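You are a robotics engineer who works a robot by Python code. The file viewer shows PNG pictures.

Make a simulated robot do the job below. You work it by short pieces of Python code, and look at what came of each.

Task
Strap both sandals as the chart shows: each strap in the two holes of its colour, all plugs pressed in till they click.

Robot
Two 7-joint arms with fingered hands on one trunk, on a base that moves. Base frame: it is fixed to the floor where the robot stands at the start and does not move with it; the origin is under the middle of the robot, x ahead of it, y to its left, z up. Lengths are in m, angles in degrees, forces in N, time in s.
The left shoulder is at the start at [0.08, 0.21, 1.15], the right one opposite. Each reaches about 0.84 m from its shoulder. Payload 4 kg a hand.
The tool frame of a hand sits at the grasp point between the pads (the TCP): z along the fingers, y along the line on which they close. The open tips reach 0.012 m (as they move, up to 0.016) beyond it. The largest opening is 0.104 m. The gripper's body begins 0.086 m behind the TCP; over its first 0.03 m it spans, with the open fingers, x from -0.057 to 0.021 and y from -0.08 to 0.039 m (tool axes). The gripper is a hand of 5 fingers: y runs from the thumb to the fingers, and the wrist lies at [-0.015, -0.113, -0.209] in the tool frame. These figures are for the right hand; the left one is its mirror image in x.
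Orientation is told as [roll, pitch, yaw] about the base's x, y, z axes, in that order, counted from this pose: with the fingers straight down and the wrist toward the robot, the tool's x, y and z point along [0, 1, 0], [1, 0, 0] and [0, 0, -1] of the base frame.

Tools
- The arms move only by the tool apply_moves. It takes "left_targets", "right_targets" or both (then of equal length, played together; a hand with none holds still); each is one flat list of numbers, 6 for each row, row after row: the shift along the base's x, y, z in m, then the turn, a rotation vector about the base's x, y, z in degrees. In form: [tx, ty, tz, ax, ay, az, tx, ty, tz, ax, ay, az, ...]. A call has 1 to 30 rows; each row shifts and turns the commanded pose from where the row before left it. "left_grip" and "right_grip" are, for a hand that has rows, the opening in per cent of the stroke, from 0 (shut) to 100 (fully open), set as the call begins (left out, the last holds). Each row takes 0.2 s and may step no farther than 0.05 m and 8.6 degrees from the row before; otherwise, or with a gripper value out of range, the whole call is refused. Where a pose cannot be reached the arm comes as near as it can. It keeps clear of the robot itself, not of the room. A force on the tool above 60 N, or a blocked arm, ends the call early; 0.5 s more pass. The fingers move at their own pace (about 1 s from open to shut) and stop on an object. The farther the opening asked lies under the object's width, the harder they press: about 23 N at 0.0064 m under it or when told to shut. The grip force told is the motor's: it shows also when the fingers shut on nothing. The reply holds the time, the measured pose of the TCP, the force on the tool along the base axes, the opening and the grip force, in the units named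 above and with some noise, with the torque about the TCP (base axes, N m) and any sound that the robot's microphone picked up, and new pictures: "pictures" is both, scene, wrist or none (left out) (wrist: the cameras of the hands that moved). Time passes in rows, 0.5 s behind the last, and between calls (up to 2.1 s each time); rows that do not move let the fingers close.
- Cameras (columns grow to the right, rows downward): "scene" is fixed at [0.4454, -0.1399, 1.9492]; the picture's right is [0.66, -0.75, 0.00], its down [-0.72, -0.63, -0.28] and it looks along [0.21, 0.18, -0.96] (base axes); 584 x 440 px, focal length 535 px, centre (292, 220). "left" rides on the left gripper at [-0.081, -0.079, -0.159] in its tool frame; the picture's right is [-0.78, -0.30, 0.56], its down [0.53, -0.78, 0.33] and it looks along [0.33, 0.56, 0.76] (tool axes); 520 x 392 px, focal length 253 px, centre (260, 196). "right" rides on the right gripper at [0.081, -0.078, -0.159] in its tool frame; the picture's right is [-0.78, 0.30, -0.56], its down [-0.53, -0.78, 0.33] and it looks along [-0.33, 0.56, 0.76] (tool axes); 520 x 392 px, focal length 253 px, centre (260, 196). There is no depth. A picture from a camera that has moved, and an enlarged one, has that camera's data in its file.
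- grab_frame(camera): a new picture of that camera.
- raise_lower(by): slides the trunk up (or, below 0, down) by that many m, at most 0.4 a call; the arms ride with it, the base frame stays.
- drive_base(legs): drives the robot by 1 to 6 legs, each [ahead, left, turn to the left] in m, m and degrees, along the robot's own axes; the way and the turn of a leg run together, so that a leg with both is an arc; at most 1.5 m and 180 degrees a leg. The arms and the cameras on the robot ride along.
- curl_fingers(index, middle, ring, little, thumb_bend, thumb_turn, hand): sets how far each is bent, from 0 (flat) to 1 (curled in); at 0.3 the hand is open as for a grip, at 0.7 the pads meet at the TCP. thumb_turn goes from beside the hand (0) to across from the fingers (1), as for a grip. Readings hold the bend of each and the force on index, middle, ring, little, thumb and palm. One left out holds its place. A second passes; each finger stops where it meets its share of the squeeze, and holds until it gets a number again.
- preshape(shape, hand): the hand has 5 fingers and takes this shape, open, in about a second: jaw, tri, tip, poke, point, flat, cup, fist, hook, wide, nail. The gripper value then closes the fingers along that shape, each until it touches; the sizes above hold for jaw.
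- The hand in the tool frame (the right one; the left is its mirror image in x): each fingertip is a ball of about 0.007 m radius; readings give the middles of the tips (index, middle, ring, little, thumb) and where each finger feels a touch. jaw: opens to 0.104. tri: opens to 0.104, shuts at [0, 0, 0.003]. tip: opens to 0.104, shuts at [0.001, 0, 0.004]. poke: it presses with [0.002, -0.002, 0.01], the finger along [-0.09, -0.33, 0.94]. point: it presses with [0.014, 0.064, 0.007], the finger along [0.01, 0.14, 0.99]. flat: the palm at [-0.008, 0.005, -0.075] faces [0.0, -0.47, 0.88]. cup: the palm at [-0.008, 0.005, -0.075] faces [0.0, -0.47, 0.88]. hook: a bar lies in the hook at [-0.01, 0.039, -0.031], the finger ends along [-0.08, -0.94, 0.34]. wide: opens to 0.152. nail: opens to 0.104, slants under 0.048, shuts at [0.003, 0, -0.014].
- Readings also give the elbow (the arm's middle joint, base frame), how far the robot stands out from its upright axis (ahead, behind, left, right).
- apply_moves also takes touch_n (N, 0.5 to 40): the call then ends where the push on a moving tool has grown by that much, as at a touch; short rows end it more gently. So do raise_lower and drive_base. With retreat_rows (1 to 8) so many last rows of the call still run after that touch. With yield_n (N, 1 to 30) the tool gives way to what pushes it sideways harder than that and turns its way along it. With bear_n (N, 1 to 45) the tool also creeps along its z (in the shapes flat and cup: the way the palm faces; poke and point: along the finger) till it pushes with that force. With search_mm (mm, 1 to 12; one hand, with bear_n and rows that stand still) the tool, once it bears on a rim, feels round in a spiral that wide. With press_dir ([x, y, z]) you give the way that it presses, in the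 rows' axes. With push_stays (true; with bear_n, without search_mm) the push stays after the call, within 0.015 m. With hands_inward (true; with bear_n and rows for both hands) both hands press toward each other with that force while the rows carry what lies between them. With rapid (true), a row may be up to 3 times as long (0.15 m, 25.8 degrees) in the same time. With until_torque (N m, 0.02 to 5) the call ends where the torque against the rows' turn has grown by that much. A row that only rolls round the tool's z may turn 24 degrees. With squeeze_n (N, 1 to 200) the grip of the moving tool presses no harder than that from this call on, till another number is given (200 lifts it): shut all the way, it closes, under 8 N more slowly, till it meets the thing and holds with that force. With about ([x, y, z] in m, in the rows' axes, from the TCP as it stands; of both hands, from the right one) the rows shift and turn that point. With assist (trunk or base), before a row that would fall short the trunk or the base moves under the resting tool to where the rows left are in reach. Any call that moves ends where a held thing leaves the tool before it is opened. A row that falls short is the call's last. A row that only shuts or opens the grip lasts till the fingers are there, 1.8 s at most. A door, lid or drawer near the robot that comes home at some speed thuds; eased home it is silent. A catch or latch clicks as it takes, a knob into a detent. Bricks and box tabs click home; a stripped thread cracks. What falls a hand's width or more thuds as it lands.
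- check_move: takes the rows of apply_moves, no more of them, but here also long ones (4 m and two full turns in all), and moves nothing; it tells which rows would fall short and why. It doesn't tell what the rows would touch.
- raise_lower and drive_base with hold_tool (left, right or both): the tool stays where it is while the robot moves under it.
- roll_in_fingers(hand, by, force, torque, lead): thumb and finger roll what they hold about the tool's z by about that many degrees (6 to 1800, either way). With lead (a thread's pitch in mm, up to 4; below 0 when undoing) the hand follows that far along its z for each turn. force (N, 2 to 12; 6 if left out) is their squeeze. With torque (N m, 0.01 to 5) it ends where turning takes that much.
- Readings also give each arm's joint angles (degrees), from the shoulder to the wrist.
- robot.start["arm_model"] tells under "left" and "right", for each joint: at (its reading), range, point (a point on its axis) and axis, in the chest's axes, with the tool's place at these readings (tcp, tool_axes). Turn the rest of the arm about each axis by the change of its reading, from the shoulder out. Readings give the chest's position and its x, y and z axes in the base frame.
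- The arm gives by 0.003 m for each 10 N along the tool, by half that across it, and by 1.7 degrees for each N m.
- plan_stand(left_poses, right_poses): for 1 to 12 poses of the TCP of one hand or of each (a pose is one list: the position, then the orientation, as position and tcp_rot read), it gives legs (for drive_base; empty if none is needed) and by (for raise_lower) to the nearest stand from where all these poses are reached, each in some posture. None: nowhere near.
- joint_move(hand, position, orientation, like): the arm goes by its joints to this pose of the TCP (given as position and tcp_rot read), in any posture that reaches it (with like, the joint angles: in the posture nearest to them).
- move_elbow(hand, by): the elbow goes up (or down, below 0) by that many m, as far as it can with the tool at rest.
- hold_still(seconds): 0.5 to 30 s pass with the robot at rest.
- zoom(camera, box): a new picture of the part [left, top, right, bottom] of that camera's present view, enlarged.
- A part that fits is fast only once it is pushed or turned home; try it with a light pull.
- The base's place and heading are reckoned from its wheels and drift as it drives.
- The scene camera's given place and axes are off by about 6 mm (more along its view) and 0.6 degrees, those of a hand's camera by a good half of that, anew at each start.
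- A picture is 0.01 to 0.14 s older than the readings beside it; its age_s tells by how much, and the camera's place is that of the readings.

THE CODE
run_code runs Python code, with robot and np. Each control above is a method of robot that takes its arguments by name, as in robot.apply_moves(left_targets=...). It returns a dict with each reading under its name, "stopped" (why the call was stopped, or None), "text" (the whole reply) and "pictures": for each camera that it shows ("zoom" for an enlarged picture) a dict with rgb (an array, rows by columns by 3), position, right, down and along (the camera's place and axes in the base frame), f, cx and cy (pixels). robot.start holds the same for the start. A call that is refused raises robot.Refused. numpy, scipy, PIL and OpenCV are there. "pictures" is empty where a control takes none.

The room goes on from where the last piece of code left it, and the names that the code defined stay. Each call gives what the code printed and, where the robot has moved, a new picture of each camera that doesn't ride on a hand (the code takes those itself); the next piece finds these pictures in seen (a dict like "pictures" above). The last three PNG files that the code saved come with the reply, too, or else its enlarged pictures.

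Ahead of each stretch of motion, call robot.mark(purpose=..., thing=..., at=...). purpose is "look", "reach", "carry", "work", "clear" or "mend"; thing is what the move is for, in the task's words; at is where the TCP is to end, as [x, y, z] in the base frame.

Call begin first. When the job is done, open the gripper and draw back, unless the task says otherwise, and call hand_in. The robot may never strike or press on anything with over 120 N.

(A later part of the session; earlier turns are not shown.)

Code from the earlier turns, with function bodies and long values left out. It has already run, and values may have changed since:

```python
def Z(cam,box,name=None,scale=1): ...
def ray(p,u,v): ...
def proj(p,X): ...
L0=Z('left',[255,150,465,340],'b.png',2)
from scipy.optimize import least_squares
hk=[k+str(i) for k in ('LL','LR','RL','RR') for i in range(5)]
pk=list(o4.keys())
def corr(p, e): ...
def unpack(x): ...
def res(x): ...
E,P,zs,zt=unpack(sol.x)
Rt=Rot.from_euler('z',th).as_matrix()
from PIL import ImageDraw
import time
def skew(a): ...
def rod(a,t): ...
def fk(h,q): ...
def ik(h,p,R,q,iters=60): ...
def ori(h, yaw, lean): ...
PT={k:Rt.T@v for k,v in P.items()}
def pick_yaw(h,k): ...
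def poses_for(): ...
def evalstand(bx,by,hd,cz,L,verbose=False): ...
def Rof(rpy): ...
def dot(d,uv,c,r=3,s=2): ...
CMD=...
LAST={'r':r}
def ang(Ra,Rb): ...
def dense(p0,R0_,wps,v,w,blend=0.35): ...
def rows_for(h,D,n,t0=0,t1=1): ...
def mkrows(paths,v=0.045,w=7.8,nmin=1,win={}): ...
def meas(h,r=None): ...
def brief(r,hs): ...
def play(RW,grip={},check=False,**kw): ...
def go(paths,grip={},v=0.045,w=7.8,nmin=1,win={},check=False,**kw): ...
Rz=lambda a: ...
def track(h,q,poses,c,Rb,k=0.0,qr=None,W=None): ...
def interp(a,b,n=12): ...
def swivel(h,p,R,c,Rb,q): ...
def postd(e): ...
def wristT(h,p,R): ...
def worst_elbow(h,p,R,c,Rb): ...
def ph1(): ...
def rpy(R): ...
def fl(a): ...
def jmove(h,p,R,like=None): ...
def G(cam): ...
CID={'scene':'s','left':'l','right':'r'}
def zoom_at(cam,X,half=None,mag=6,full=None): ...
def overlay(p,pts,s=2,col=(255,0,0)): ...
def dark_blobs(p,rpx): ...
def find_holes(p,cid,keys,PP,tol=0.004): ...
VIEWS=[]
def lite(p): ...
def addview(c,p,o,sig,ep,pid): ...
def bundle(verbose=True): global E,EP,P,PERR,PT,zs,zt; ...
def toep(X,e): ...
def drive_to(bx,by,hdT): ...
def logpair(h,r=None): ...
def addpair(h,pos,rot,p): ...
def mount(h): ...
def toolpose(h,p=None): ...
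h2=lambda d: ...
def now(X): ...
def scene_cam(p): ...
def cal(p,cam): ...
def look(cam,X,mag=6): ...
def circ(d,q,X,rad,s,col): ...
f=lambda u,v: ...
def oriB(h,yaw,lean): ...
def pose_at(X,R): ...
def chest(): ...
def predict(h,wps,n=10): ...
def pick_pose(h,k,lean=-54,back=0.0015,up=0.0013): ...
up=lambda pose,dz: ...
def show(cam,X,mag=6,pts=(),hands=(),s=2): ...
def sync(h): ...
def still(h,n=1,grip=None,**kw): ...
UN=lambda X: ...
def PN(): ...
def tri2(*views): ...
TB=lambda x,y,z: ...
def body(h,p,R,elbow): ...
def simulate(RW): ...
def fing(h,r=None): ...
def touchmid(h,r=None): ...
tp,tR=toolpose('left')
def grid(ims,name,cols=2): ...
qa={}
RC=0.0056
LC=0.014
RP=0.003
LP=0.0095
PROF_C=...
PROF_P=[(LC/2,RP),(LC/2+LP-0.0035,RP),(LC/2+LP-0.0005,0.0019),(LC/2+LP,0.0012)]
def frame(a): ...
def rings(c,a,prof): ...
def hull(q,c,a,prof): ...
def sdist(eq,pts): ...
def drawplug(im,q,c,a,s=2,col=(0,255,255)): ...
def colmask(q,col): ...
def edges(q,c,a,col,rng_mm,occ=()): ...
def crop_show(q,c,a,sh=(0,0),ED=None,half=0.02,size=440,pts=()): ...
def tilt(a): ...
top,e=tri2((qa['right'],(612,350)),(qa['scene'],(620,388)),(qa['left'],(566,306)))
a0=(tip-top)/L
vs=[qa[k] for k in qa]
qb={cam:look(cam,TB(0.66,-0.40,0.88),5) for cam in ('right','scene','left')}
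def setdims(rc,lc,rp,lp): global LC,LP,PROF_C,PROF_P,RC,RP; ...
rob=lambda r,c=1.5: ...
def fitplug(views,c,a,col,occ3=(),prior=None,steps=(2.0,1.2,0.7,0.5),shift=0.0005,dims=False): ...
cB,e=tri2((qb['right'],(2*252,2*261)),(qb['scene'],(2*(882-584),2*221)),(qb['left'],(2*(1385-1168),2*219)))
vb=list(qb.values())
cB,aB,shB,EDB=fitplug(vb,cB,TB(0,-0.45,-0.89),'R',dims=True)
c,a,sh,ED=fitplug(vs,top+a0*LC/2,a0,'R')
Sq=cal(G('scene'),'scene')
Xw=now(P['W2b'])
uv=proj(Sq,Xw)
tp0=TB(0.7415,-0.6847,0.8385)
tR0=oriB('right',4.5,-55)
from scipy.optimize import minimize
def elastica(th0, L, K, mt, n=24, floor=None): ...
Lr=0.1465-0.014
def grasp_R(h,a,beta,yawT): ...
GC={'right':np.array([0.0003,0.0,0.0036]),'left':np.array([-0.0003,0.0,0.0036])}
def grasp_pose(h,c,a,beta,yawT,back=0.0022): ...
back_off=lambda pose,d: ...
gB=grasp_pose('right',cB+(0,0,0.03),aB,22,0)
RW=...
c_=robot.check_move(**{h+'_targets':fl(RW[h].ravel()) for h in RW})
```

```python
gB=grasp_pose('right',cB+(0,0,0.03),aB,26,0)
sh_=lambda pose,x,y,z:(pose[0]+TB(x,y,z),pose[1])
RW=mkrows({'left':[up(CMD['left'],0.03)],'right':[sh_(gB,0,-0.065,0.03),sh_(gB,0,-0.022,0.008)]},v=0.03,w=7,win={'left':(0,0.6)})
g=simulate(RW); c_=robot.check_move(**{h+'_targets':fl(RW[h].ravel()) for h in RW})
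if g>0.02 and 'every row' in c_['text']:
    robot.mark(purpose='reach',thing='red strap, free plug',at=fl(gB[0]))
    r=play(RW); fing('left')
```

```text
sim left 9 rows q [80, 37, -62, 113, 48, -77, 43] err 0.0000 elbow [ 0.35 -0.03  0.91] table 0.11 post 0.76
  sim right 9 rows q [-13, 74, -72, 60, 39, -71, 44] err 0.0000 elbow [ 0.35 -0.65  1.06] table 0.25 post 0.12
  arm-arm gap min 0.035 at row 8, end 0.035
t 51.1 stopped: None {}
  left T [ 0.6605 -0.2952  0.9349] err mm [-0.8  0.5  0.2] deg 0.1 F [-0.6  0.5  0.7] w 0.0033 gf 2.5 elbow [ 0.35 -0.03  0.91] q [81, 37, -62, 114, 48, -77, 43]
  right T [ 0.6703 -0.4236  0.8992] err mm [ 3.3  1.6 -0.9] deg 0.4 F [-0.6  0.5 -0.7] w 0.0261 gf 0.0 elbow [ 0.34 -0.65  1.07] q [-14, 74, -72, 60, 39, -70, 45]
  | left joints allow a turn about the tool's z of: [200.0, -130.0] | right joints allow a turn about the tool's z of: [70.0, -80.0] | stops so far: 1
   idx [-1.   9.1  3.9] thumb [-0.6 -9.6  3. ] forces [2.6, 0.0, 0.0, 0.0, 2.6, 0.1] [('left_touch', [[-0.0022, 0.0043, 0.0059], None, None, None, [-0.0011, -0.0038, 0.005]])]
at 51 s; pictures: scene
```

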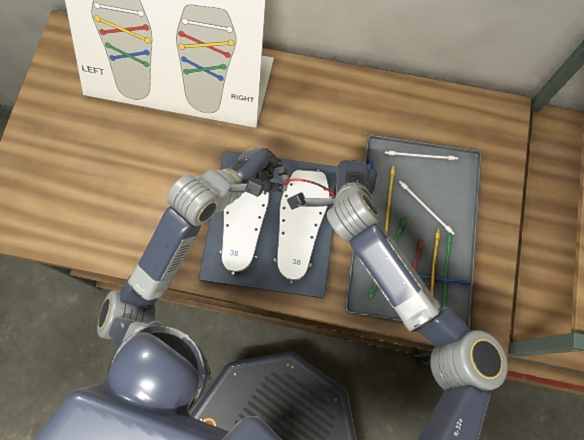

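```python
def views_of(X,cams=('right','scene','left'),half=0.03):
    V=[]
    for cam in cams:
        full=cal(G(cam),cam); z=(X-full['position'])@full['along']; uv=proj(full,X); Hh,Ww=full['rgb'].shape[:2]
        if z<0.02 or not(0<uv[0]<Ww and 0<uv[1]<Hh): continue
        q=look(cam,X,float(np.clip(Hh/(2*half*full['f']/z),1,6))); q['cam']=cam; V.append(q)
    return V
def measure(c,a,col,cams=('right','scene','left'),steps=(3,2,1.2,0.7,0.5),name='a.png',pts=(),half=0.02,**kw):
    V=views_of(c,cams); c,a,sh,ED=fitplug(V,c,a,col,steps=steps,**kw)
    print(' plug',(Rt.T@c).round(4),tilt(a),'shifts',(sh*1000).round(1).tolist(),'edges',[len(e[0]) for e in ED])
    ims=[crop_show(q,c,a,s,e,pts=pts,half=half) for q,s,e in zip(V,sh,ED)]
    if name: grid(ims,name,len(ims))
    return c,a,ims
logpair('left');logpair('right')
cB,aB,i1=measure(cB+(0,0,0.03),aB,'R',name=None,half=0.03)
cA,aA,i2=measure(c+(0,0,0.03),a,'R',name=None)
grid(i1+i2,'a.png',3)
tp,tR=toolpose('left');print('A in tool',(tR.T@(cA-tp)*1000).round(1),(tR.T@aA).round(3))
```

```text
plug [ 0.6677 -0.4023  0.888 ] axisT [ 0.065 -0.463 -0.884] tilt from down 27.9 shifts [[1.0, -0.2], [-0.5, 0.0], [-0.2, 0.7]] edges [35, 15, 30]
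 plug [ 0.6648 -0.3019  0.9309] axisT [ 0.011  0.236 -0.972] tilt from down 13.6 shifts [[0.3, -0.1], [-0.3, -0.8], [0.5, 0.9]] edges [19, 27, 30]
A in tool [-2.8  4.1  7.2] [0.761 0.017 0.648]
at 51 s; pictures: a.png
```

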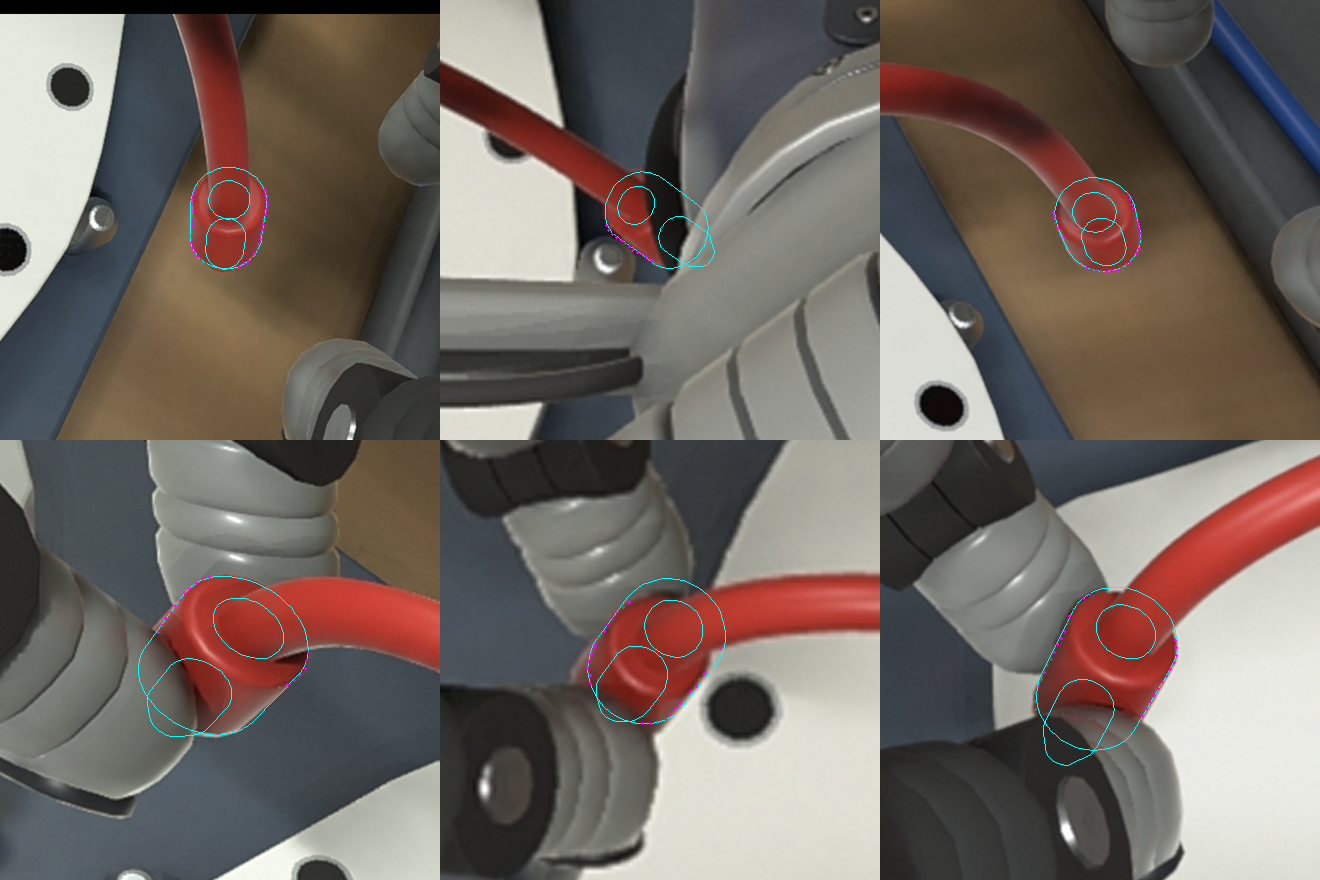

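```python
NV=[10]
def hole_views(cam,centers,mag=3):
    NV[0]+=1; pid=CID[cam]+str(NV[0]); n=0; seen_=set(); ims=[]
    for X in centers:
        q=look(cam,X,mag); N=PN(); o=find_holes(q['raw'],CID[cam],[k for k in hk if k not in seen_ and k not in FILLED],N,0.003)
        if o: addview(CID[cam],q['raw'],o,0.4,len(EP)-1,pid); seen_|=set(o); n+=len(o)
        im=overlay(q,[N[k] for k in hk],1); d=ImageDraw.Draw(im)
        for u,v in o.values(): d.ellipse([u-3,v-3,u+3,v+3],outline=(0,255,0))
        ims.append(im)
    print(cam,pid,sorted(seen_)); return pid,ims
FILLED=set()
N=PN()
pl_,i1=hole_views('left',[N['RL3'],N['RR2'],N['LR3']],3)
pr_,i2=hole_views('right',[N['RL3'],N['RR2'],N['LR2']],3)
grid(i1+i2,'a.png',3)
t0=time.time();bundle();print(time.time()-t0)
```

```text
left l11 ['LR2', 'LR3', 'RL1', 'RL2', 'RL3', 'RL4', 'RR0', 'RR1', 'RR2', 'RR3']
right r12 ['RL0', 'RL1', 'RL2', 'RR0', 'RR1', 'RR2', 'RR3']
rms 0.59 zs 0.8519 zt 0.8290 sd mm [0.5 0.6 1.  0.6]
s [  2.7   0.1 -13.9] [ 0.16  0.09 -0.42] sd [2.2 2.4 1.2]
l [ 2.  -0.3  7.3] [0.11 0.03 0.01] sd [0.8 0.7 0.8]
r [-0.2 -0.1  2.1] [-0.43 -0.07  0.19] sd [0.6 0.8 0.8]
pose errs {'l3': ([0.2, 0.0, 0.3], [-0.04, -0.0, 0.01]), 'r0': ([-0.0, 0.4, 0.1], [-0.08, 0.0, -0.0]), 'r1': ([0.1, -0.2, -0.1], [0.03, 0.02, 0.04]), 'r12': ([-0.1, -0.0, -0.4], [-0.0, -0.02, 0.01]), 'r2': ([0.2, -0.1, 0.4], [0.01, 0.03, -0.02]), 'r3': ([-0.2, -0.0, 0.0], [0.0, -0.03, -0.0])}
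epochs [array([-3.57,  3.51,  0.12])]
9.986080884933472
at 51 s; pictures: a.png
```

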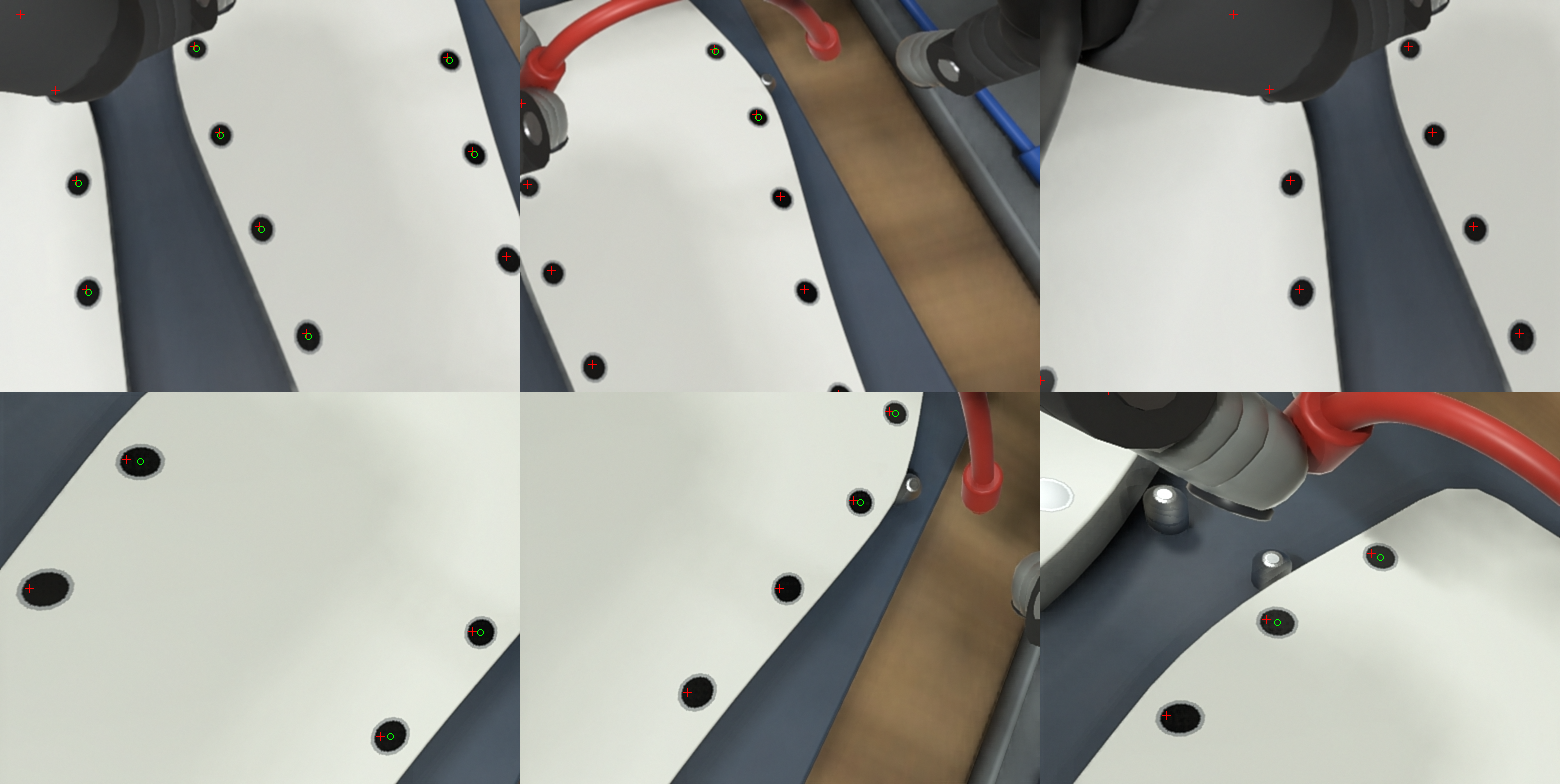

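```python
mr1=Z('right',[390,160,520,258]);ml1=Z('left',[0,160,130,258])
mr2=Z('right',[250,180,337,245]);ml2=Z('left',[183,180,270,245])
grid([overlay(q,[],1.5) for q in (mr1,ml1,mr2,ml2)],'a.png',2)
```

```text
at 51 s; pictures: a.png
```

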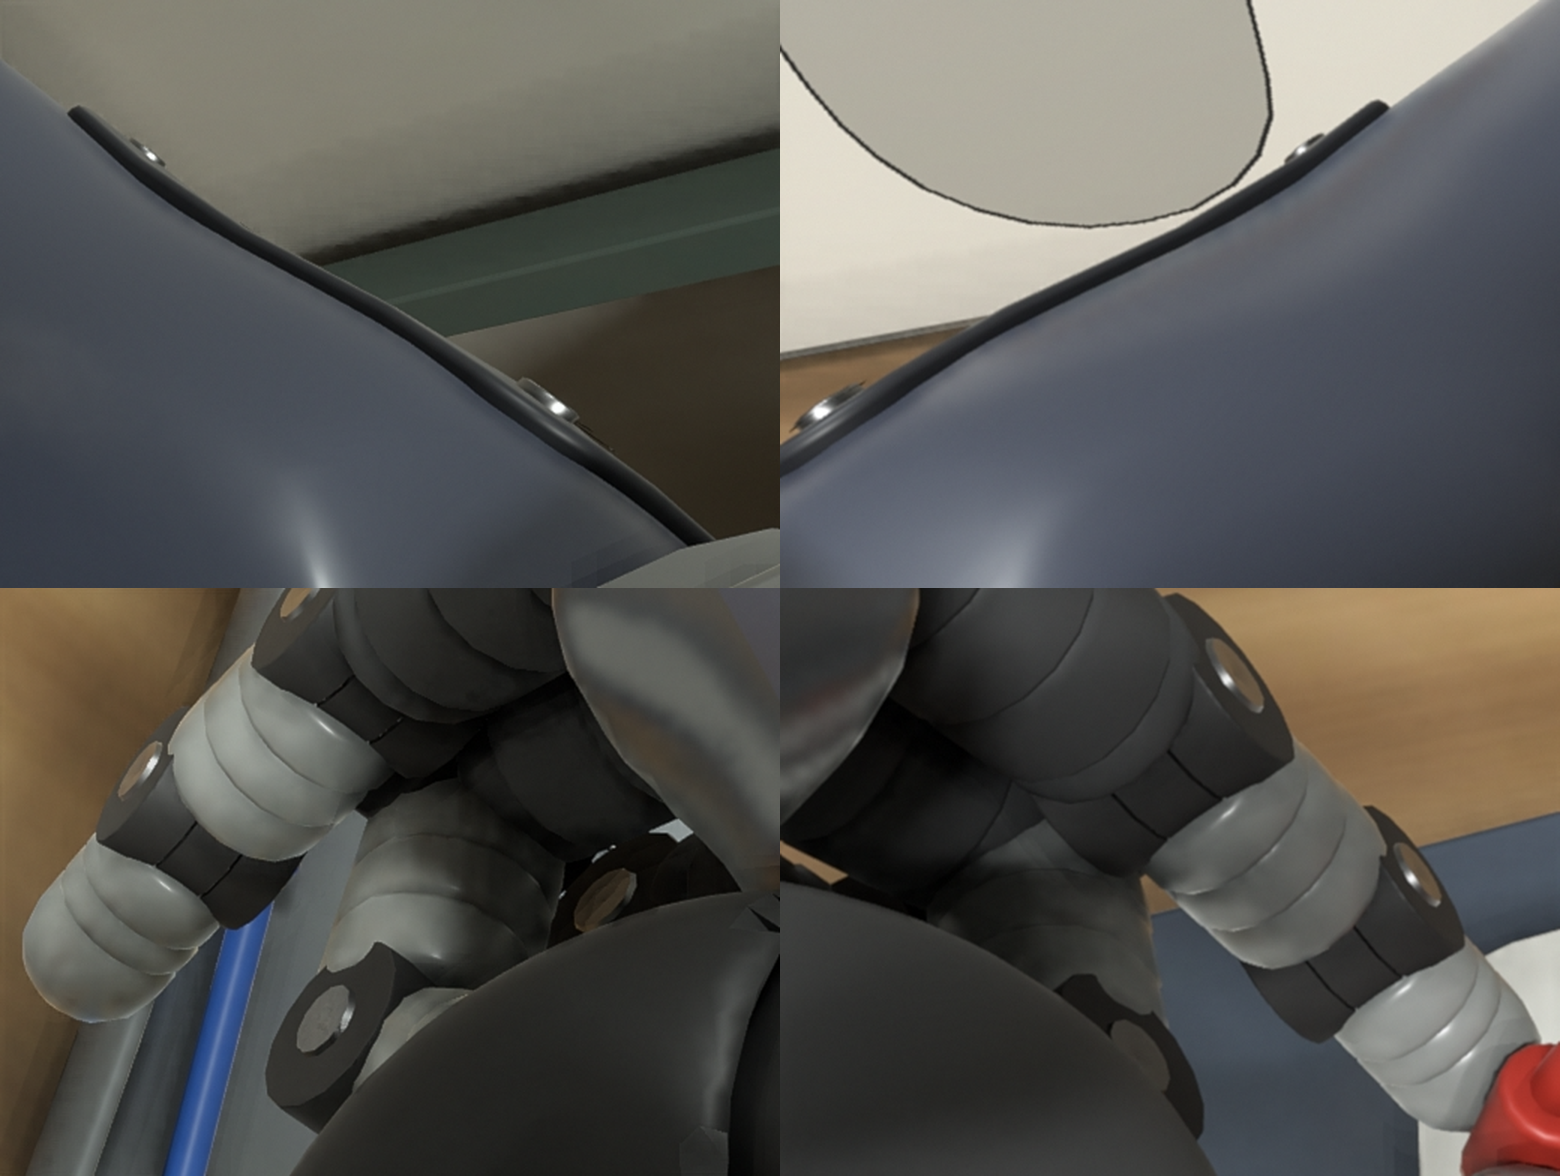

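```python
HF=[] # (camid, pic(nominal), hand, toolpose, feature, uv, sig)
tpr=toolpose('right');tpl=toolpose('left')
for q,h,tp_,o in ((mr1,'right',tpr,{0:(148,153),1:(550,400),2:(75,110)}),(ml1,'left',tpl,{0:(524,148),1:(48,408),2:(603,105)})):
    for k,(u,v) in o.items(): HF.append((CID[h],lite(q),h,tp_,k,np.array([u,v])/1.5+0.33,1.5))
Hraw=lite(Z('scene',[165,135,295,270]))
for k,(u,v) in {0:(516,227),1:(422,275)}.items(): HF.append(('s',Hraw,'left',toolpose('left',L0),k,np.array([u,v])/2+0.25,1.0))
FEAT=np.array([[0.01,0.01,-0.11],[0.01,-0.015,-0.13],[0.01,0.015,-0.105]])
def bundle(verbose=True):
    global E,P,zs,zt,EP,PT,PERR,FEAT
    pids=sorted({v['pid'] for v in VIEWS if v['pid']}); neps=max(v['ep'] for v in VIEWS)
    allk=hk+pk; ki={k:i for i,k in enumerate(allk)}; nh,npk=len(hk),len(pk); j0=20+2*nh+3*npk; j1=j0+6*len(pids); j2=j1+3*neps
    def Mof(p):
        U,_,Vt=np.linalg.svd(np.array([p['right'],p['down'],p['along']]).T); return U@Vt
    pre_=[(Mof(v['p']),np.array(v['p']['position']),np.array([ki[k] for k in v['keys']]),'slr'.index(v['c'])*6,None if not v['pid'] else j0+6*pids.index(v['pid'])) for v in VIEWS]
    preh=[(Mof(p),np.array(p['position'])) for _,p,*_ in HF]
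    def pts(x):
        A=np.c_[x[20:20+2*nh].reshape(-1,2),np.full(nh,x[18])]; B=x[20+2*nh:j0].reshape(-1,3)+(0,0,x[19]); return np.vstack([A,B])
    def pj(M,o,p,e,X):
        Y=(X-o)@M-e[:3]; w=e[3:]; c1=np.cross(Y,w); Y=Y+c1+0.5*np.cross(c1,w)
        return Y[...,:2]/Y[...,2:]*p['f']+(p['cx'],p['cy'])
    zsig=np.array([0.01 if k in('W2b','B2a','B2b') else 0.0003 for k in pk])
    def rs(x):
        XX=pts(x); XE=[XX]+[toep(XX,x[j1+3*i:j1+3*i+3]) for i in range(neps)]; r=[]
        for v,(M,o,idx,ci,pi) in zip(VIEWS,pre_):
            e=x[ci:ci+6]+(x[pi:pi+6] if pi else 0)
            r.append(rob(((pj(M,o,v['p'],e,XE[v['ep']][idx])-v['uv'])/v['sig']).ravel(),3))
        F=x[j2:].reshape(-1,3)
        for (c,p,h,(tp_,tR_),k,uv,sg),(M,o) in zip(HF,preh):
            ci='slr'.index(c)*6; r.append((pj(M,o,p,x[ci:ci+6],tp_+tR_@(F[k]*((1,1,1) if h=='right' else (-1,1,1))))-uv)/sg)
        r.append([(np.linalg.norm(F[2]-F[0])-0.006)/0.002,(F[2,0]-F[0,0])/0.004])
        r.append(x[0:6]/np.array([.004,.004,.009,.006,.006,.006]))
        for ci in (6,12): r.append(x[ci:ci+6]/np.array([.0025,.0025,.006,.004,.004,.004]))
        r.append((x[j0:j1].reshape(-1,6)/np.array([.0004,.0004,.0004,.0012,.0012,.0012])).ravel())
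        r.append((x[j1:j2].reshape(-1,3)/np.array([.02,.02,.03])).ravel())
        r.append(x[20+2*nh:j0].reshape(-1,3)[:,2]/zsig)
        return np.concatenate(r)
    x0=list(E['s'])+list(E['l'])+list(E['r'])+[zs,zt]
    for k in hk: x0+=list(P[k][:2])
    for k in pk: x0+=list(P[k]-(0,0,zt))
    for i in pids: x0+=list(PERR.get(i,np.zeros(6)))
    for i in range(neps): x0+=list(EP[i+1]) if i+1<len(EP) else [0,0,0]
    x0+=list(FEAT.ravel())
    s=least_squares(rs,np.array(x0),x_scale=0.001,max_nfev=12); x=s.x; sd=np.sqrt(np.diag(np.linalg.inv(s.jac.T@s.jac)))
    E={'s':x[0:6],'l':x[6:12],'r':x[12:18]};zs,zt=x[18],x[19];P=dict(zip(allk,pts(x)));PERR={i:x[j0+6*n:j0+6*n+6] for n,i in enumerate(pids)}
    EP=[np.zeros(3)]+list(x[j1:j2].reshape(-1,3));FEAT=x[j2:].reshape(-1,3);PT={k:Rt.T@v for k,v in P.items()}
    if verbose:
        print('rms %.2f zs %.4f zt %.4f'%(np.sqrt((s.fun**2).mean()),zs,zt),'sd mm',(sd[18:22]*1000).round(1),'feat',(FEAT*1000).round(0).tolist())
        for i,c in enumerate('slr'): print(c,(E[c][:3]*1000).round(1),np.degrees(E[c][3:]).round(2),'sd',(sd[6*i:6*i+3]*1000).round(1))
        print('pose errs',{i:(round(np.linalg.norm(e[:3])*1000,1),round(np.degrees(np.linalg.norm(e[3:])),2)) for i,e in PERR.items()})
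        print('epochs',[(e*[1000,1000,57.3]).round(2) for e in EP[1:]])
t0=time.time();bundle();print(time.time()-t0)
CUR={'left':pl_,'right':pr_}
def cal(p,cam):
    if cam=='scene': return scene_cam(p)
    return corr(p,E[CID[cam]]+PERR.get(CUR.get(cam),0))
cB,aB,i1=measure(cB,aB,'R',name=None,half=0.03,steps=(2,1.2,0.7,0.5))
cA,aA,i2=measure(cA,aA,'R',name=None,steps=(2,1.2,0.7,0.5))
grid(i1+i2,'a.png',3)
tp,tR=toolpose('left');print('A in tool',(tR.T@(cA-tp)*1000).round(1),(tR.T@aA).round(3))
```

```text
rms 0.55 zs 0.8523 zt 0.8295 sd mm [0.5 0.6 1.  0.4] feat [[-1.0, 1.0, -116.0], [-2.0, -24.0, -134.0], [1.0, 5.0, -113.0]]
s [  2.3   1.  -13.5] [ 0.15  0.08 -0.48] sd [1.3 2.3 1.2]
l [3.2 0.5 6.9] [ 0.12 -0.01 -0.04] sd [0.5 0.7 0.9]
r [0.1 0.5 1.4] [-0.41 -0.06  0.13] sd [0.6 0.7 0.9]
pose errs {'l0': (np.float64(0.5), np.float64(0.04)), 'l1': (np.float64(0.4), np.float64(0.07)), 'l11': (np.float64(0.5), np.float64(0.05)), 'l2': (np.float64(0.2), np.float64(0.06)), 'l3': (np.float64(0.5), np.float64(0.03)), 'r0': (np.float64(0.5), np.float64(0.08)), 'r1': (np.float64(0.3), np.float64(0.05)), 'r12': (np.float64(0.4), np.float64(0.04)), 'r2': (np.float64(0.5), np.float64(0.03)), 'r3': (np.float64(0.3), np.float64(0.03))}
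epochs [array([-3.07,  2.96,  0.13])]
4.507379531860352
 plug [ 0.6677 -0.4026  0.8866] axisT [ 0.066 -0.461 -0.885] tilt from down 27.8 shifts [[0.1, -0.0], [-0.2, 0.1], [0.0, -0.0]] edges [32, 16, 32]
 plug [ 0.6636 -0.3024  0.9321] axisT [ 0.129  0.141 -0.981] tilt from down 11.0 shifts [[-0.4, -0.0], [0.1, -0.5], [0.4, 0.2]] edges [12, 35, 28]
A in tool [-4.   2.9  6.5] [0.69  0.136 0.711]
at 51 s; pictures: a.png
```

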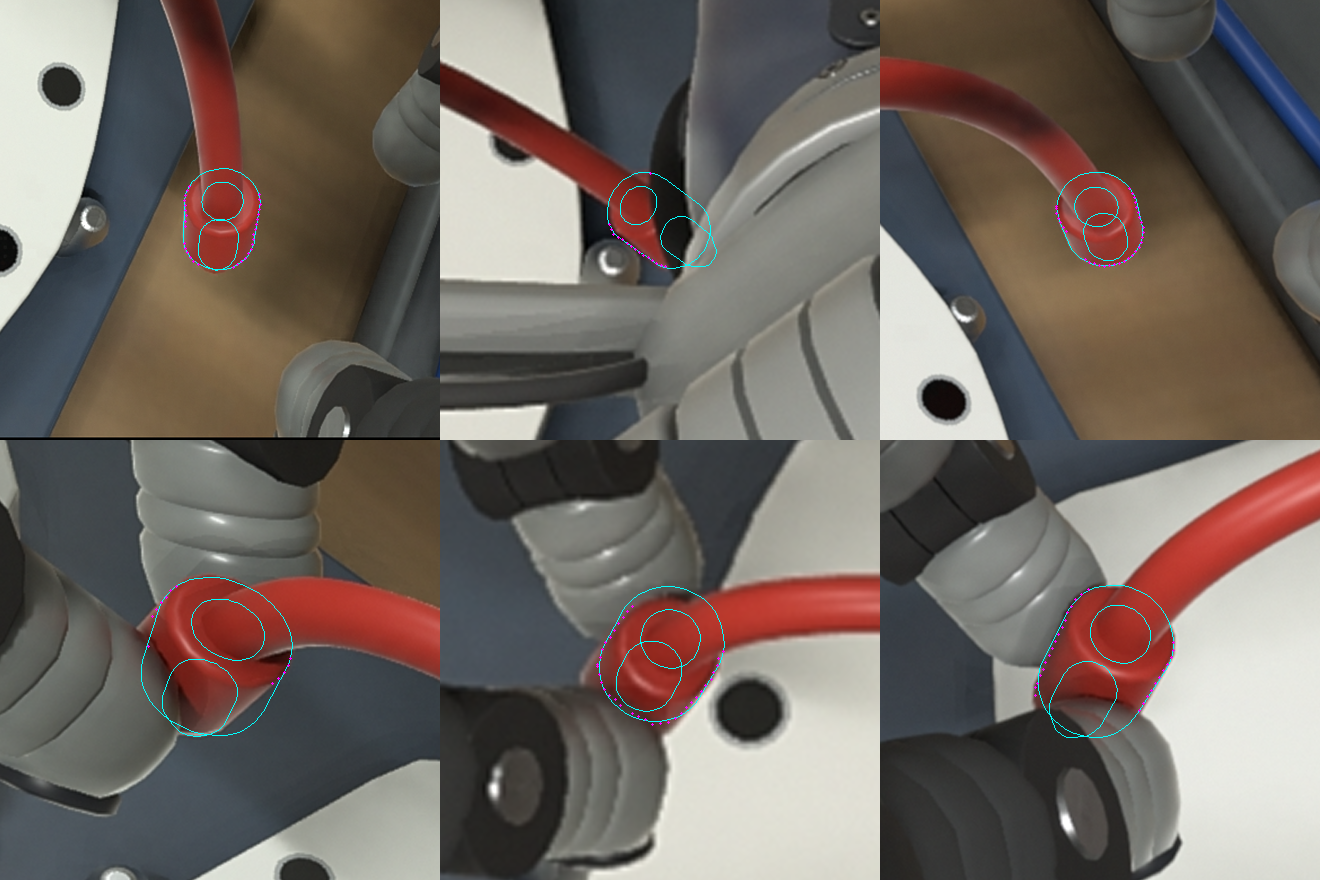

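```python
def colmask(q,col):
    im=np.asarray(q['rgb']).astype(np.float32); R_,G_,B_=im[...,0],im[...,1],im[...,2]; S=im.sum(2)+20
    if col=='R': return np.clip(((R_-np.maximum(G_,B_))/S-0.05)/0.09,0,1)*np.clip((0.09-(G_-B_)/S)/0.03,0,1)
    if col=='G': return np.clip(((G_-np.maximum(R_,B_))/S-0.02)/0.07,0,1)
    if col=='B': return np.clip(((B_-(R_+G_)/2)/S-0.11)/0.10,0,1)
    if col=='Y': return np.clip((((R_+G_)/2-B_)/S-0.17)/0.08,0,1)
def occl(h,pose=None,yt=-0.0115,yi=0.0105):
    tp_,tR_=pose or toolpose(h)
    return [(tp_+tR_@np.array(o),r_) for o,r_ in (((0,yt,0.003),0.0088),((0,yt-0.001,-0.006),0.0095),((0,yt-0.005,-0.016),0.011),((0,yt-0.012,-0.03),0.013))]
CUR0=dict(CUR);CUR={}
vs2=[cal(q['raw'],cam) for cam,q in qa.items()]; tp0_=toolpose('left',qa['left']['raw'])
c,a,sh,ED=fitplug(vs2,c,a,'R',occ3=occl('left',tp0_))
i1=[crop_show(q,c,a,s,e) for q,s,e in zip(vs2,sh,ED)]
HOLD={'left':(tp0_[1].T@(c-tp0_[0]),tp0_[1].T@a)}
print('A in tool (wide views)',(HOLD['left'][0]*1000).round(1),HOLD['left'][1].round(3),(sh*1000).round(1).tolist())
CUR=CUR0
cA,aA,i2=measure(tp+tR@HOLD['left'][0],tR@HOLD['left'][1],'R',name=None,steps=(1.2,0.7,0.5),occ3=occl('left'),prior=(0.002,0.15))
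print('A in tool',(tR.T@(cA-tp)*1000).round(1),(tR.T@aA).round(3))
grid(i1+i2,'a.png',3)
sync('right')
gB=grasp_pose('right',cB,aB,26,0)
r=go({'right':[gB]},v=0.008); CUR={}
cB,aB,i1=measure(cB,aB,'R',name='b.png',half=0.03,steps=(2,1.2,0.7,0.5),prior=(0.002,0.15),pts=[(lambda t:t[0]+t[1]@GC['right'])(toolpose('right'))])
tp,tR=toolpose('right');print('B in tool',(tR.T@(cB-0.0022*aB-tp)*1000).round(1),(tR.T@aB).round(3))
```

```text
A in tool (wide views) [-4.2  0.9  5.5] [ 0.773 -0.033  0.633] [[-0.3, -0.1], [-0.0, -0.3], [0.3, -0.1]]
 plug [ 0.6629 -0.302   0.9326] axisT [ 0.012  0.248 -0.969] tilt from down 14.4 shifts [[-0.4, -0.3], [0.1, -0.2], [0.4, 0.0]] edges [28, 32, 31]
A in tool [-3.9  2.2  5.8] [0.769 0.018 0.639]
t 52.1 stopped: None {}
  right T [ 0.6651 -0.4036  0.8936] err mm [-2.2 -1.8  1.4] deg 0.4 F [ 0.7 -0.6  0.4] w 0.0261 gf 0.0 elbow [ 0.34 -0.64  1.06] q [-14, 72, -73, 62, 36, -69, 48]
  | right joints allow a turn about the tool's z of: [70.0, -80.0] | stops so far: 1
 plug [ 0.6677 -0.4043  0.8858] axisT [ 0.021 -0.466 -0.884] tilt from down 27.8 shifts [[0.2, 0.2], [-0.0, -0.0], [-0.2, -0.0]] edges [41, 0, 39]
B in tool [-0.7  3.6  5.1] [-0.438 -0.039  0.898]
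at 52 s; pictures: scene, a.png, b.png
```

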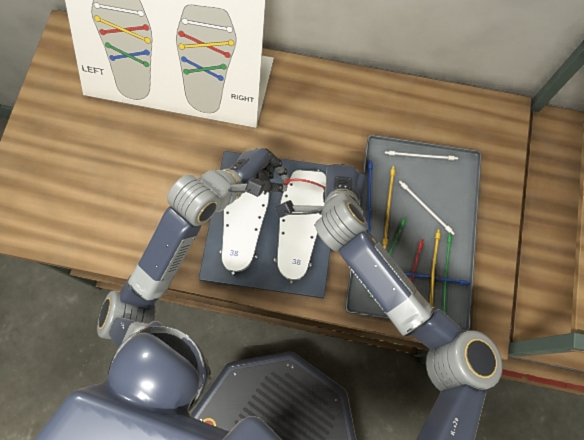

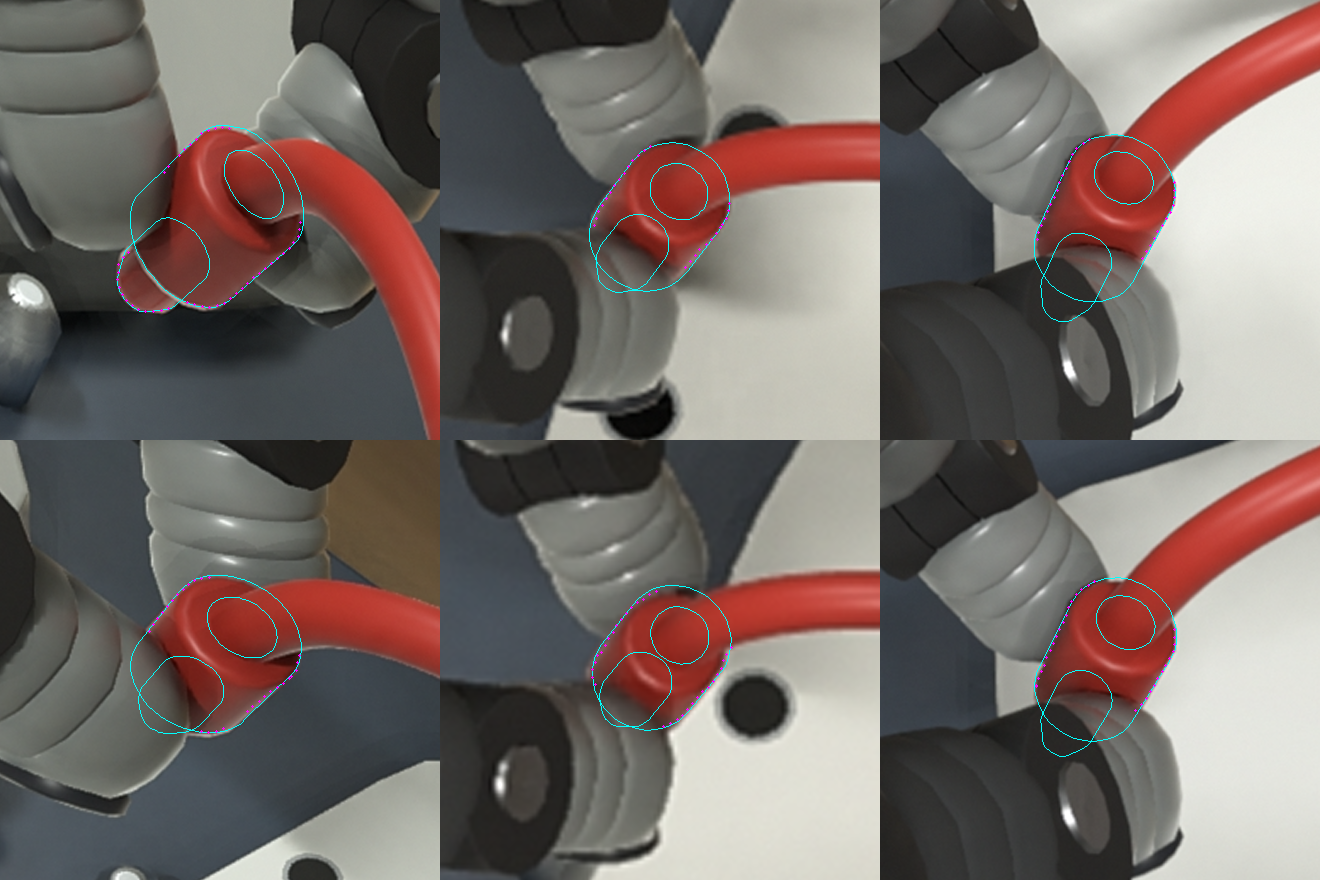

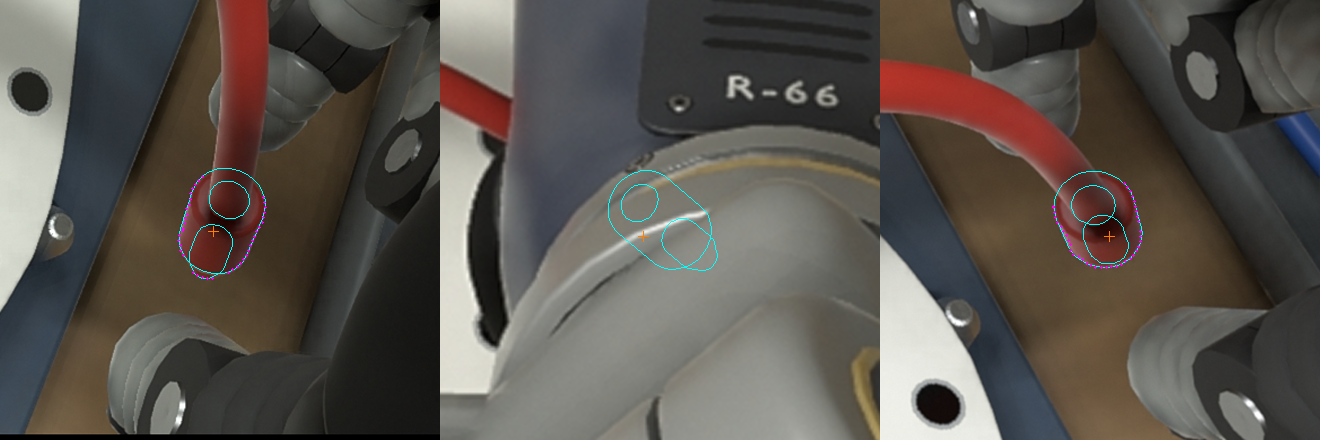

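```python
def offs(): return {h:(1000*Rt.T@(toolpose(h)[0]-CMD[h][0])).round(1).tolist() for h in CMD}
print(offs())
for i in range(3):
    r=robot.hold_still(seconds=0.5); LAST['r']=r; print(r['t'],offs(),r['chest position'],r['robot x, y, heading'])
```

```text
{'left': [-0.6, 0.4, 0.2], 'right': [-3.6, -0.6, 0.4]}
52.6 {'left': [-0.5, 0.3, 0.2], 'right': [-3.5, -0.9, 0.4]} [0.2685, -0.2288, 1.1547] [0.2655, -0.2344, 7.1]
53.1 {'left': [-0.5, 0.3, 0.2], 'right': [-3.5, -0.9, 0.5]} [0.2685, -0.2288, 1.1547] [0.2655, -0.2344, 7.1]
53.6 {'left': [-0.5, 0.3, 0.2], 'right': [-3.4, -0.9, 0.5]} [0.2685, -0.2288, 1.1547] [0.2655, -0.2344, 7.1]
at 54 s; pictures: scene
```

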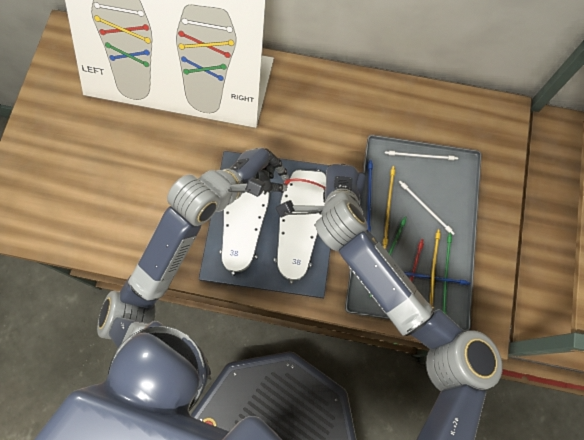

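```python
def shift(h,d,n=1,grip=None,**kw):
    return play({h:np.tile(np.r_[np.array(d)/n,0,0,0],(n,1))},{} if grip is None else {h:grip},**kw)
cB,aB,_=measure(cB,aB,'R',cams=('right','left'),name=None,steps=(1.2,0.7,0.5),prior=(0.002,0.15))
tp,tR=toolpose('right'); d=cB-0.0022*aB-(tp+tR@GC['right']); print(Rt.T@d*1000)
r=shift('right',d)
cB,aB,_=measure(cB,aB,'R',cams=('right','left'),name=None,steps=(1.2,0.7,0.5),prior=(0.002,0.15))
tp,tR=toolpose('right'); e=tR.T@(cB-0.0022*aB-tp)-GC['right']; print('rest (tool mm)',(e*1000).round(1))
if abs(e[0]*0.9+e[2]*0.44)<0.0011:
    r=still('right',4,grip=0,squeeze_n=6); fing('right')
    cB,aB,i1=measure(cB,aB,'R',cams=('right','left'),name='a.png',steps=(1.5,1.0,0.7,0.5),prior=(0.002,0.2),occ3=occl('right'))
    tp,tR=toolpose('right');HOLD['right']=(tR.T@(cB-tp),tR.T@aB);print('B in tool',(HOLD['right'][0]*1000).round(1),HOLD['right'][1].round(3))
```

```text
plug [ 0.6678 -0.4044  0.8858] axisT [ 0.02  -0.467 -0.884] tilt from down 27.9 shifts [[0.2, 0.2], [-0.2, 0.0]] edges [40, 38]
[ 3.68119349 -0.75617401 -1.38475175]
t 54.3 stopped: None {}
  right T [ 0.6676 -0.4031  0.8903] err mm [-3.4 -0.5 -0.5] deg 0.4 F [-1.  -1.  -0.3] w 0.0261 gf 0.1 elbow [ 0.34 -0.64  1.06] q [-15, 72, -73, 62, 36, -68, 48]
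  | right joints allow a turn about the tool's z of: [70.0, -80.0] | stops so far: 1
 plug [ 0.6682 -0.4043  0.8857] axisT [ 0.023 -0.468 -0.884] tilt from down 27.9 shifts [[0.1, -0.3], [0.1, 0.3]] edges [42, 40]
rest (tool mm) [-0.7  0.5 -0.4]
t 56.2 stopped: None {}
  right T [ 0.6681 -0.403   0.8904] err mm [-2.9 -0.4 -0.4] deg 0.4 F [ 0.5 -0.7  0.2] w 0.0011 gf 6.1 elbow [ 0.34 -0.64  1.06] q [-15, 72, -73, 61, 36, -68, 48]
  | right joints allow a turn about the tool's z of: [70.0, -80.0] | stops so far: 1
   idx [0.7 7.8 4.9] thumb [  0.1 -11.1   2.8] forces [6.4, 0.0, 0.0, 0.0, 6.4, 0.1] [('right_touch', [[-0.0003, 0.003, 0.0039], None, None, None, [-0.0009, -0.0076, 0.0025]])]
 plug [ 0.6677 -0.405   0.886 ] axisT [ 0.038 -0.517 -0.855] tilt from down 31.2 shifts [[0.1, -0.0], [-0.0, 0.1]] edges [11, 14]
B in tool [-2.2 -0.6  4.9] [-0.488 -0.022  0.872]
at 56 s; pictures: scene, a.png
```

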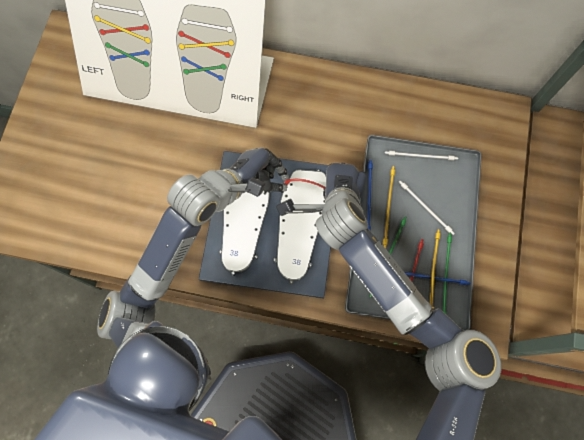

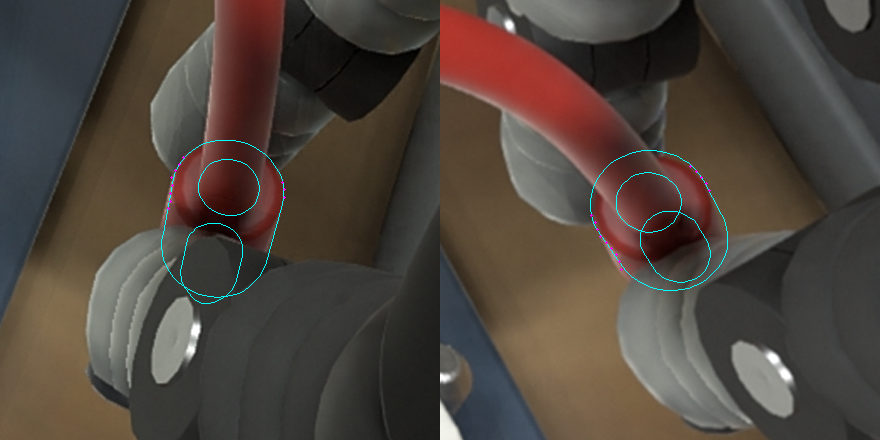

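```python
TIPL=LC/2+LP
DOWN=np.array([0,0,-1.])
def ins_R(h,yawT,lean=None):
    # orientation that makes the held plug vertical (or with a fixed lean)
    at=HOLD[h][1]; y=Rt@Rz(yawT)@np.array([1.,0,0])
    if lean is not None:
        s=-1 if h=='right' else 1; at=np.array([s*np.sin(np.radians(lean)),at[1],np.cos(np.radians(lean))]); at/=np.linalg.norm(at)
    yt=np.array([0,1.,0]); yt=yt-(yt@at)*at; yt/=np.linalg.norm(yt)
    return np.c_[DOWN,y,np.cross(DOWN,y)]@np.c_[at,yt,np.cross(at,yt)].T
def hover_pose(h,hole,yawT,dz,lean=None):
    R=ins_R(h,yawT,lean); c_,a_=HOLD[h]; return (PN()[hole]+(0,0,dz)-R@(c_+TIPL*a_),R)
HOLD['left']=(np.array([-0.004,0.0014,0.0056]),np.array([0.772,-0.01,0.635]));HOLD['right']=(np.array([-0.0018,-0.0006,0.0051]),np.array([-0.46,-0.03,0.887]))
sync('left');sync('right')
hA=hover_pose('left','RL1',-15,0.005,37);hB=hover_pose('right','RR2',-15,0.005)
RW=mkrows({'left':[up(hA,0.012),hA],'right':[up(hB,0.012),hB]},v=0.02,w=5)
g=simulate(RW); c_=robot.check_move(**{h+'_targets':fl(RW[h].ravel()) for h in RW})
if g>0.015 and 'every row' in c_['text']:
    robot.mark(purpose='carry',thing='red strap',at=fl(hB[0]))
    r=play(RW); fing('left');fing('right');print(offs())
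```

```text
sim left 9 rows q [84, 34, -66, 101, 62, -70, 17] err 0.0000 elbow [ 0.33 -0.04  0.9 ] table 0.11 post 0.77
  sim right 9 rows q [-4, 57, -68, 78, 28, -61, 72] err 0.0000 elbow [ 0.29 -0.67  0.98] table 0.20 post 0.17
  arm-arm gap min 0.027 at row 1, end 0.048
t 58.5 stopped: None {}
  left T [ 0.6591 -0.2979  0.875 ] err mm [-1.  -0.5 -0.2] deg 0.6 F [ 0.1 -0.3  0. ] w 0.0051 gf 2.5 elbow [ 0.33 -0.04  0.9 ] q [85, 34, -66, 102, 61, -70, 17]
  right T [ 0.6329 -0.3831  0.8786] err mm [-0.  -2.6 -0.4] deg 0.5 F [ 0.4 -0.1 -0.1] w 0.0011 gf 6.0 elbow [ 0.29 -0.67  0.98] q [-4, 56, -68, 79, 28, -61, 73]
  | left joints allow a turn about the tool's z of: [170.0, -160.0] | right joints allow a turn about the tool's z of: [100.0, -40.0] | stops so far: 1
   idx [-0.8  9.3  3.9] thumb [ -0.6 -10.5   3.3] forces [2.6, 0.2, 0.1, 0.0, 2.9, 0.0] [('left_touch', [[-0.0027, 0.0036, 0.0048], None, None, None, [-0.0017, -0.0048, 0.0059]])]
   idx [0.7 7.8 4.9] thumb [  0.1 -11.1   2.8] forces [6.4, 0.1, 0.0, 0.0, 6.5, 0.0] [('right_touch', [[-0.0001, 0.0035, 0.0044], None, None, None, [-0.0016, -0.007, 0.0028]])]
{'left': [0.4, -0.5, -1.5], 'right': [-0.5, -1.3, -0.7]}
at 58 s; pictures: scene
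```

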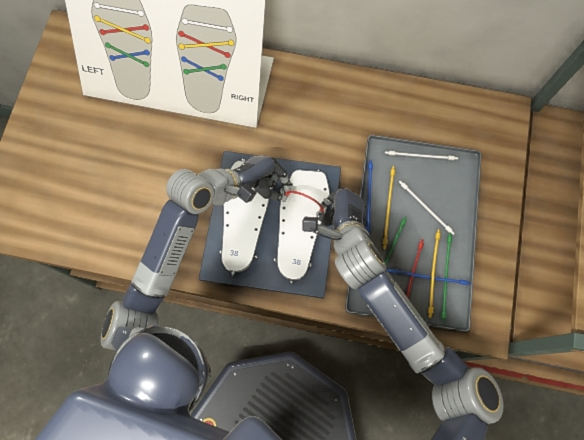

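```python
def local_cal(centers,cams=('left','right'),mag=3,save_=True):
    # per-pose correction of each hand camera from the visible empty holes
    global CUR
    CUR={}; N=PN()
    for cam in cams:
        n0=len(VIEWS); pid,ims=hole_views(cam,centers,mag); vs_=VIEWS[n0:]
        if not save_: del VIEWS[n0:]
        if not vs_: continue
        def rs(e): return np.concatenate([rob(((proj(corr(v['p'],E[CID[cam]]+e),np.array([N[k] for k in v['keys']]))-v['uv'])/0.5).ravel(),3) for v in vs_]+[e/np.array([.0004]*3+[.0012]*3)])
        s=least_squares(rs,np.zeros(6),x_scale=1e-3); PERR[pid]=s.x; CUR[cam]=pid
        print('   corr',(s.x[:3]*1000).round(1),np.degrees(s.x[3:]).round(2),'rms %.2f'%np.sqrt((s.fun**2).mean()))
def held(h,col,cams=('right','scene','left'),steps=(1.5,1.0,0.7,0.5),prior=(0.0015,0.12),pts=(),upd=True):
    tp,tR=toolpose(h); c,a,ims=measure(tp+tR@HOLD[h][0],tR@HOLD[h][1],col,cams=cams,name=None,steps=steps,occ3=occl(h),prior=prior,pts=pts)
    Hn=(tR.T@(c-tp),tR.T@a)
    if upd: HOLD[h]=Hn
    print('   in tool',(Hn[0]*1000).round(1),Hn[1].round(3)); return c,a,ims
N=PN();FILLED={'RL1','RR2'}
local_cal([N['RL3'],N['RR1']],mag=2.5)
cA,aA,i1=held('left','R',pts=[N['RL1']]);print('A tip - hole',(Rt.T@(cA+TIPL*aA-N['RL1'])*1000).round(1))
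cB,aB,i2=held('right','R',pts=[N['RR2']]);print('B tip - hole',(Rt.T@(cB+TIPL*aB-N['RR2'])*1000).round(1))
grid(i1+i2,'a.png',3)
grid([overlay(look(c,(N['RL1']+N['RR2'])/2+(0,0,0.02),m),[],1.3) for c,m in (('left',1.6),('right',1.6))],'b.png',2)
```

```text
left l13 ['LR2', 'LR3', 'RL2', 'RL3', 'RL4', 'RR0', 'RR1', 'RR3', 'RR4']
   corr [-0.4  0.  -0.6] [-0.01 -0.    0.03] rms 0.45
right r14 ['LR2', 'LR3', 'RL2', 'RL3', 'RL4', 'RR0', 'RR3', 'RR4']
   corr [-0.4 -0.5  0.4] [ 0.05 -0.02  0.04] rms 0.49
 plug [ 0.6593 -0.3035  0.8726] axisT [ 0.088  0.153 -0.984] tilt from down 10.2 shifts [[-0.3, -0.1], [-0.1, -0.1], [0.3, 0.0]] edges [31, 24, 25]
   in tool [-3.9  0.3  4.4] [0.725 0.033 0.688]
A tip - hole [-0.  -0.7  4.2]
 plug [ 0.6323 -0.3809  0.8735] axisT [ 0.01  -0.026 -1.   ] tilt from down 1.6 shifts [[0.0, -0.0], [-0.2, 0.0], [0.1, -0.1]] edges [12, 14, 32]
   in tool [-1.4 -0.5  4.6] [-0.486 -0.019  0.874]
B tip - hole [-0.2 -1.6  4.9]
at 58 s; pictures: a.png, b.png
```

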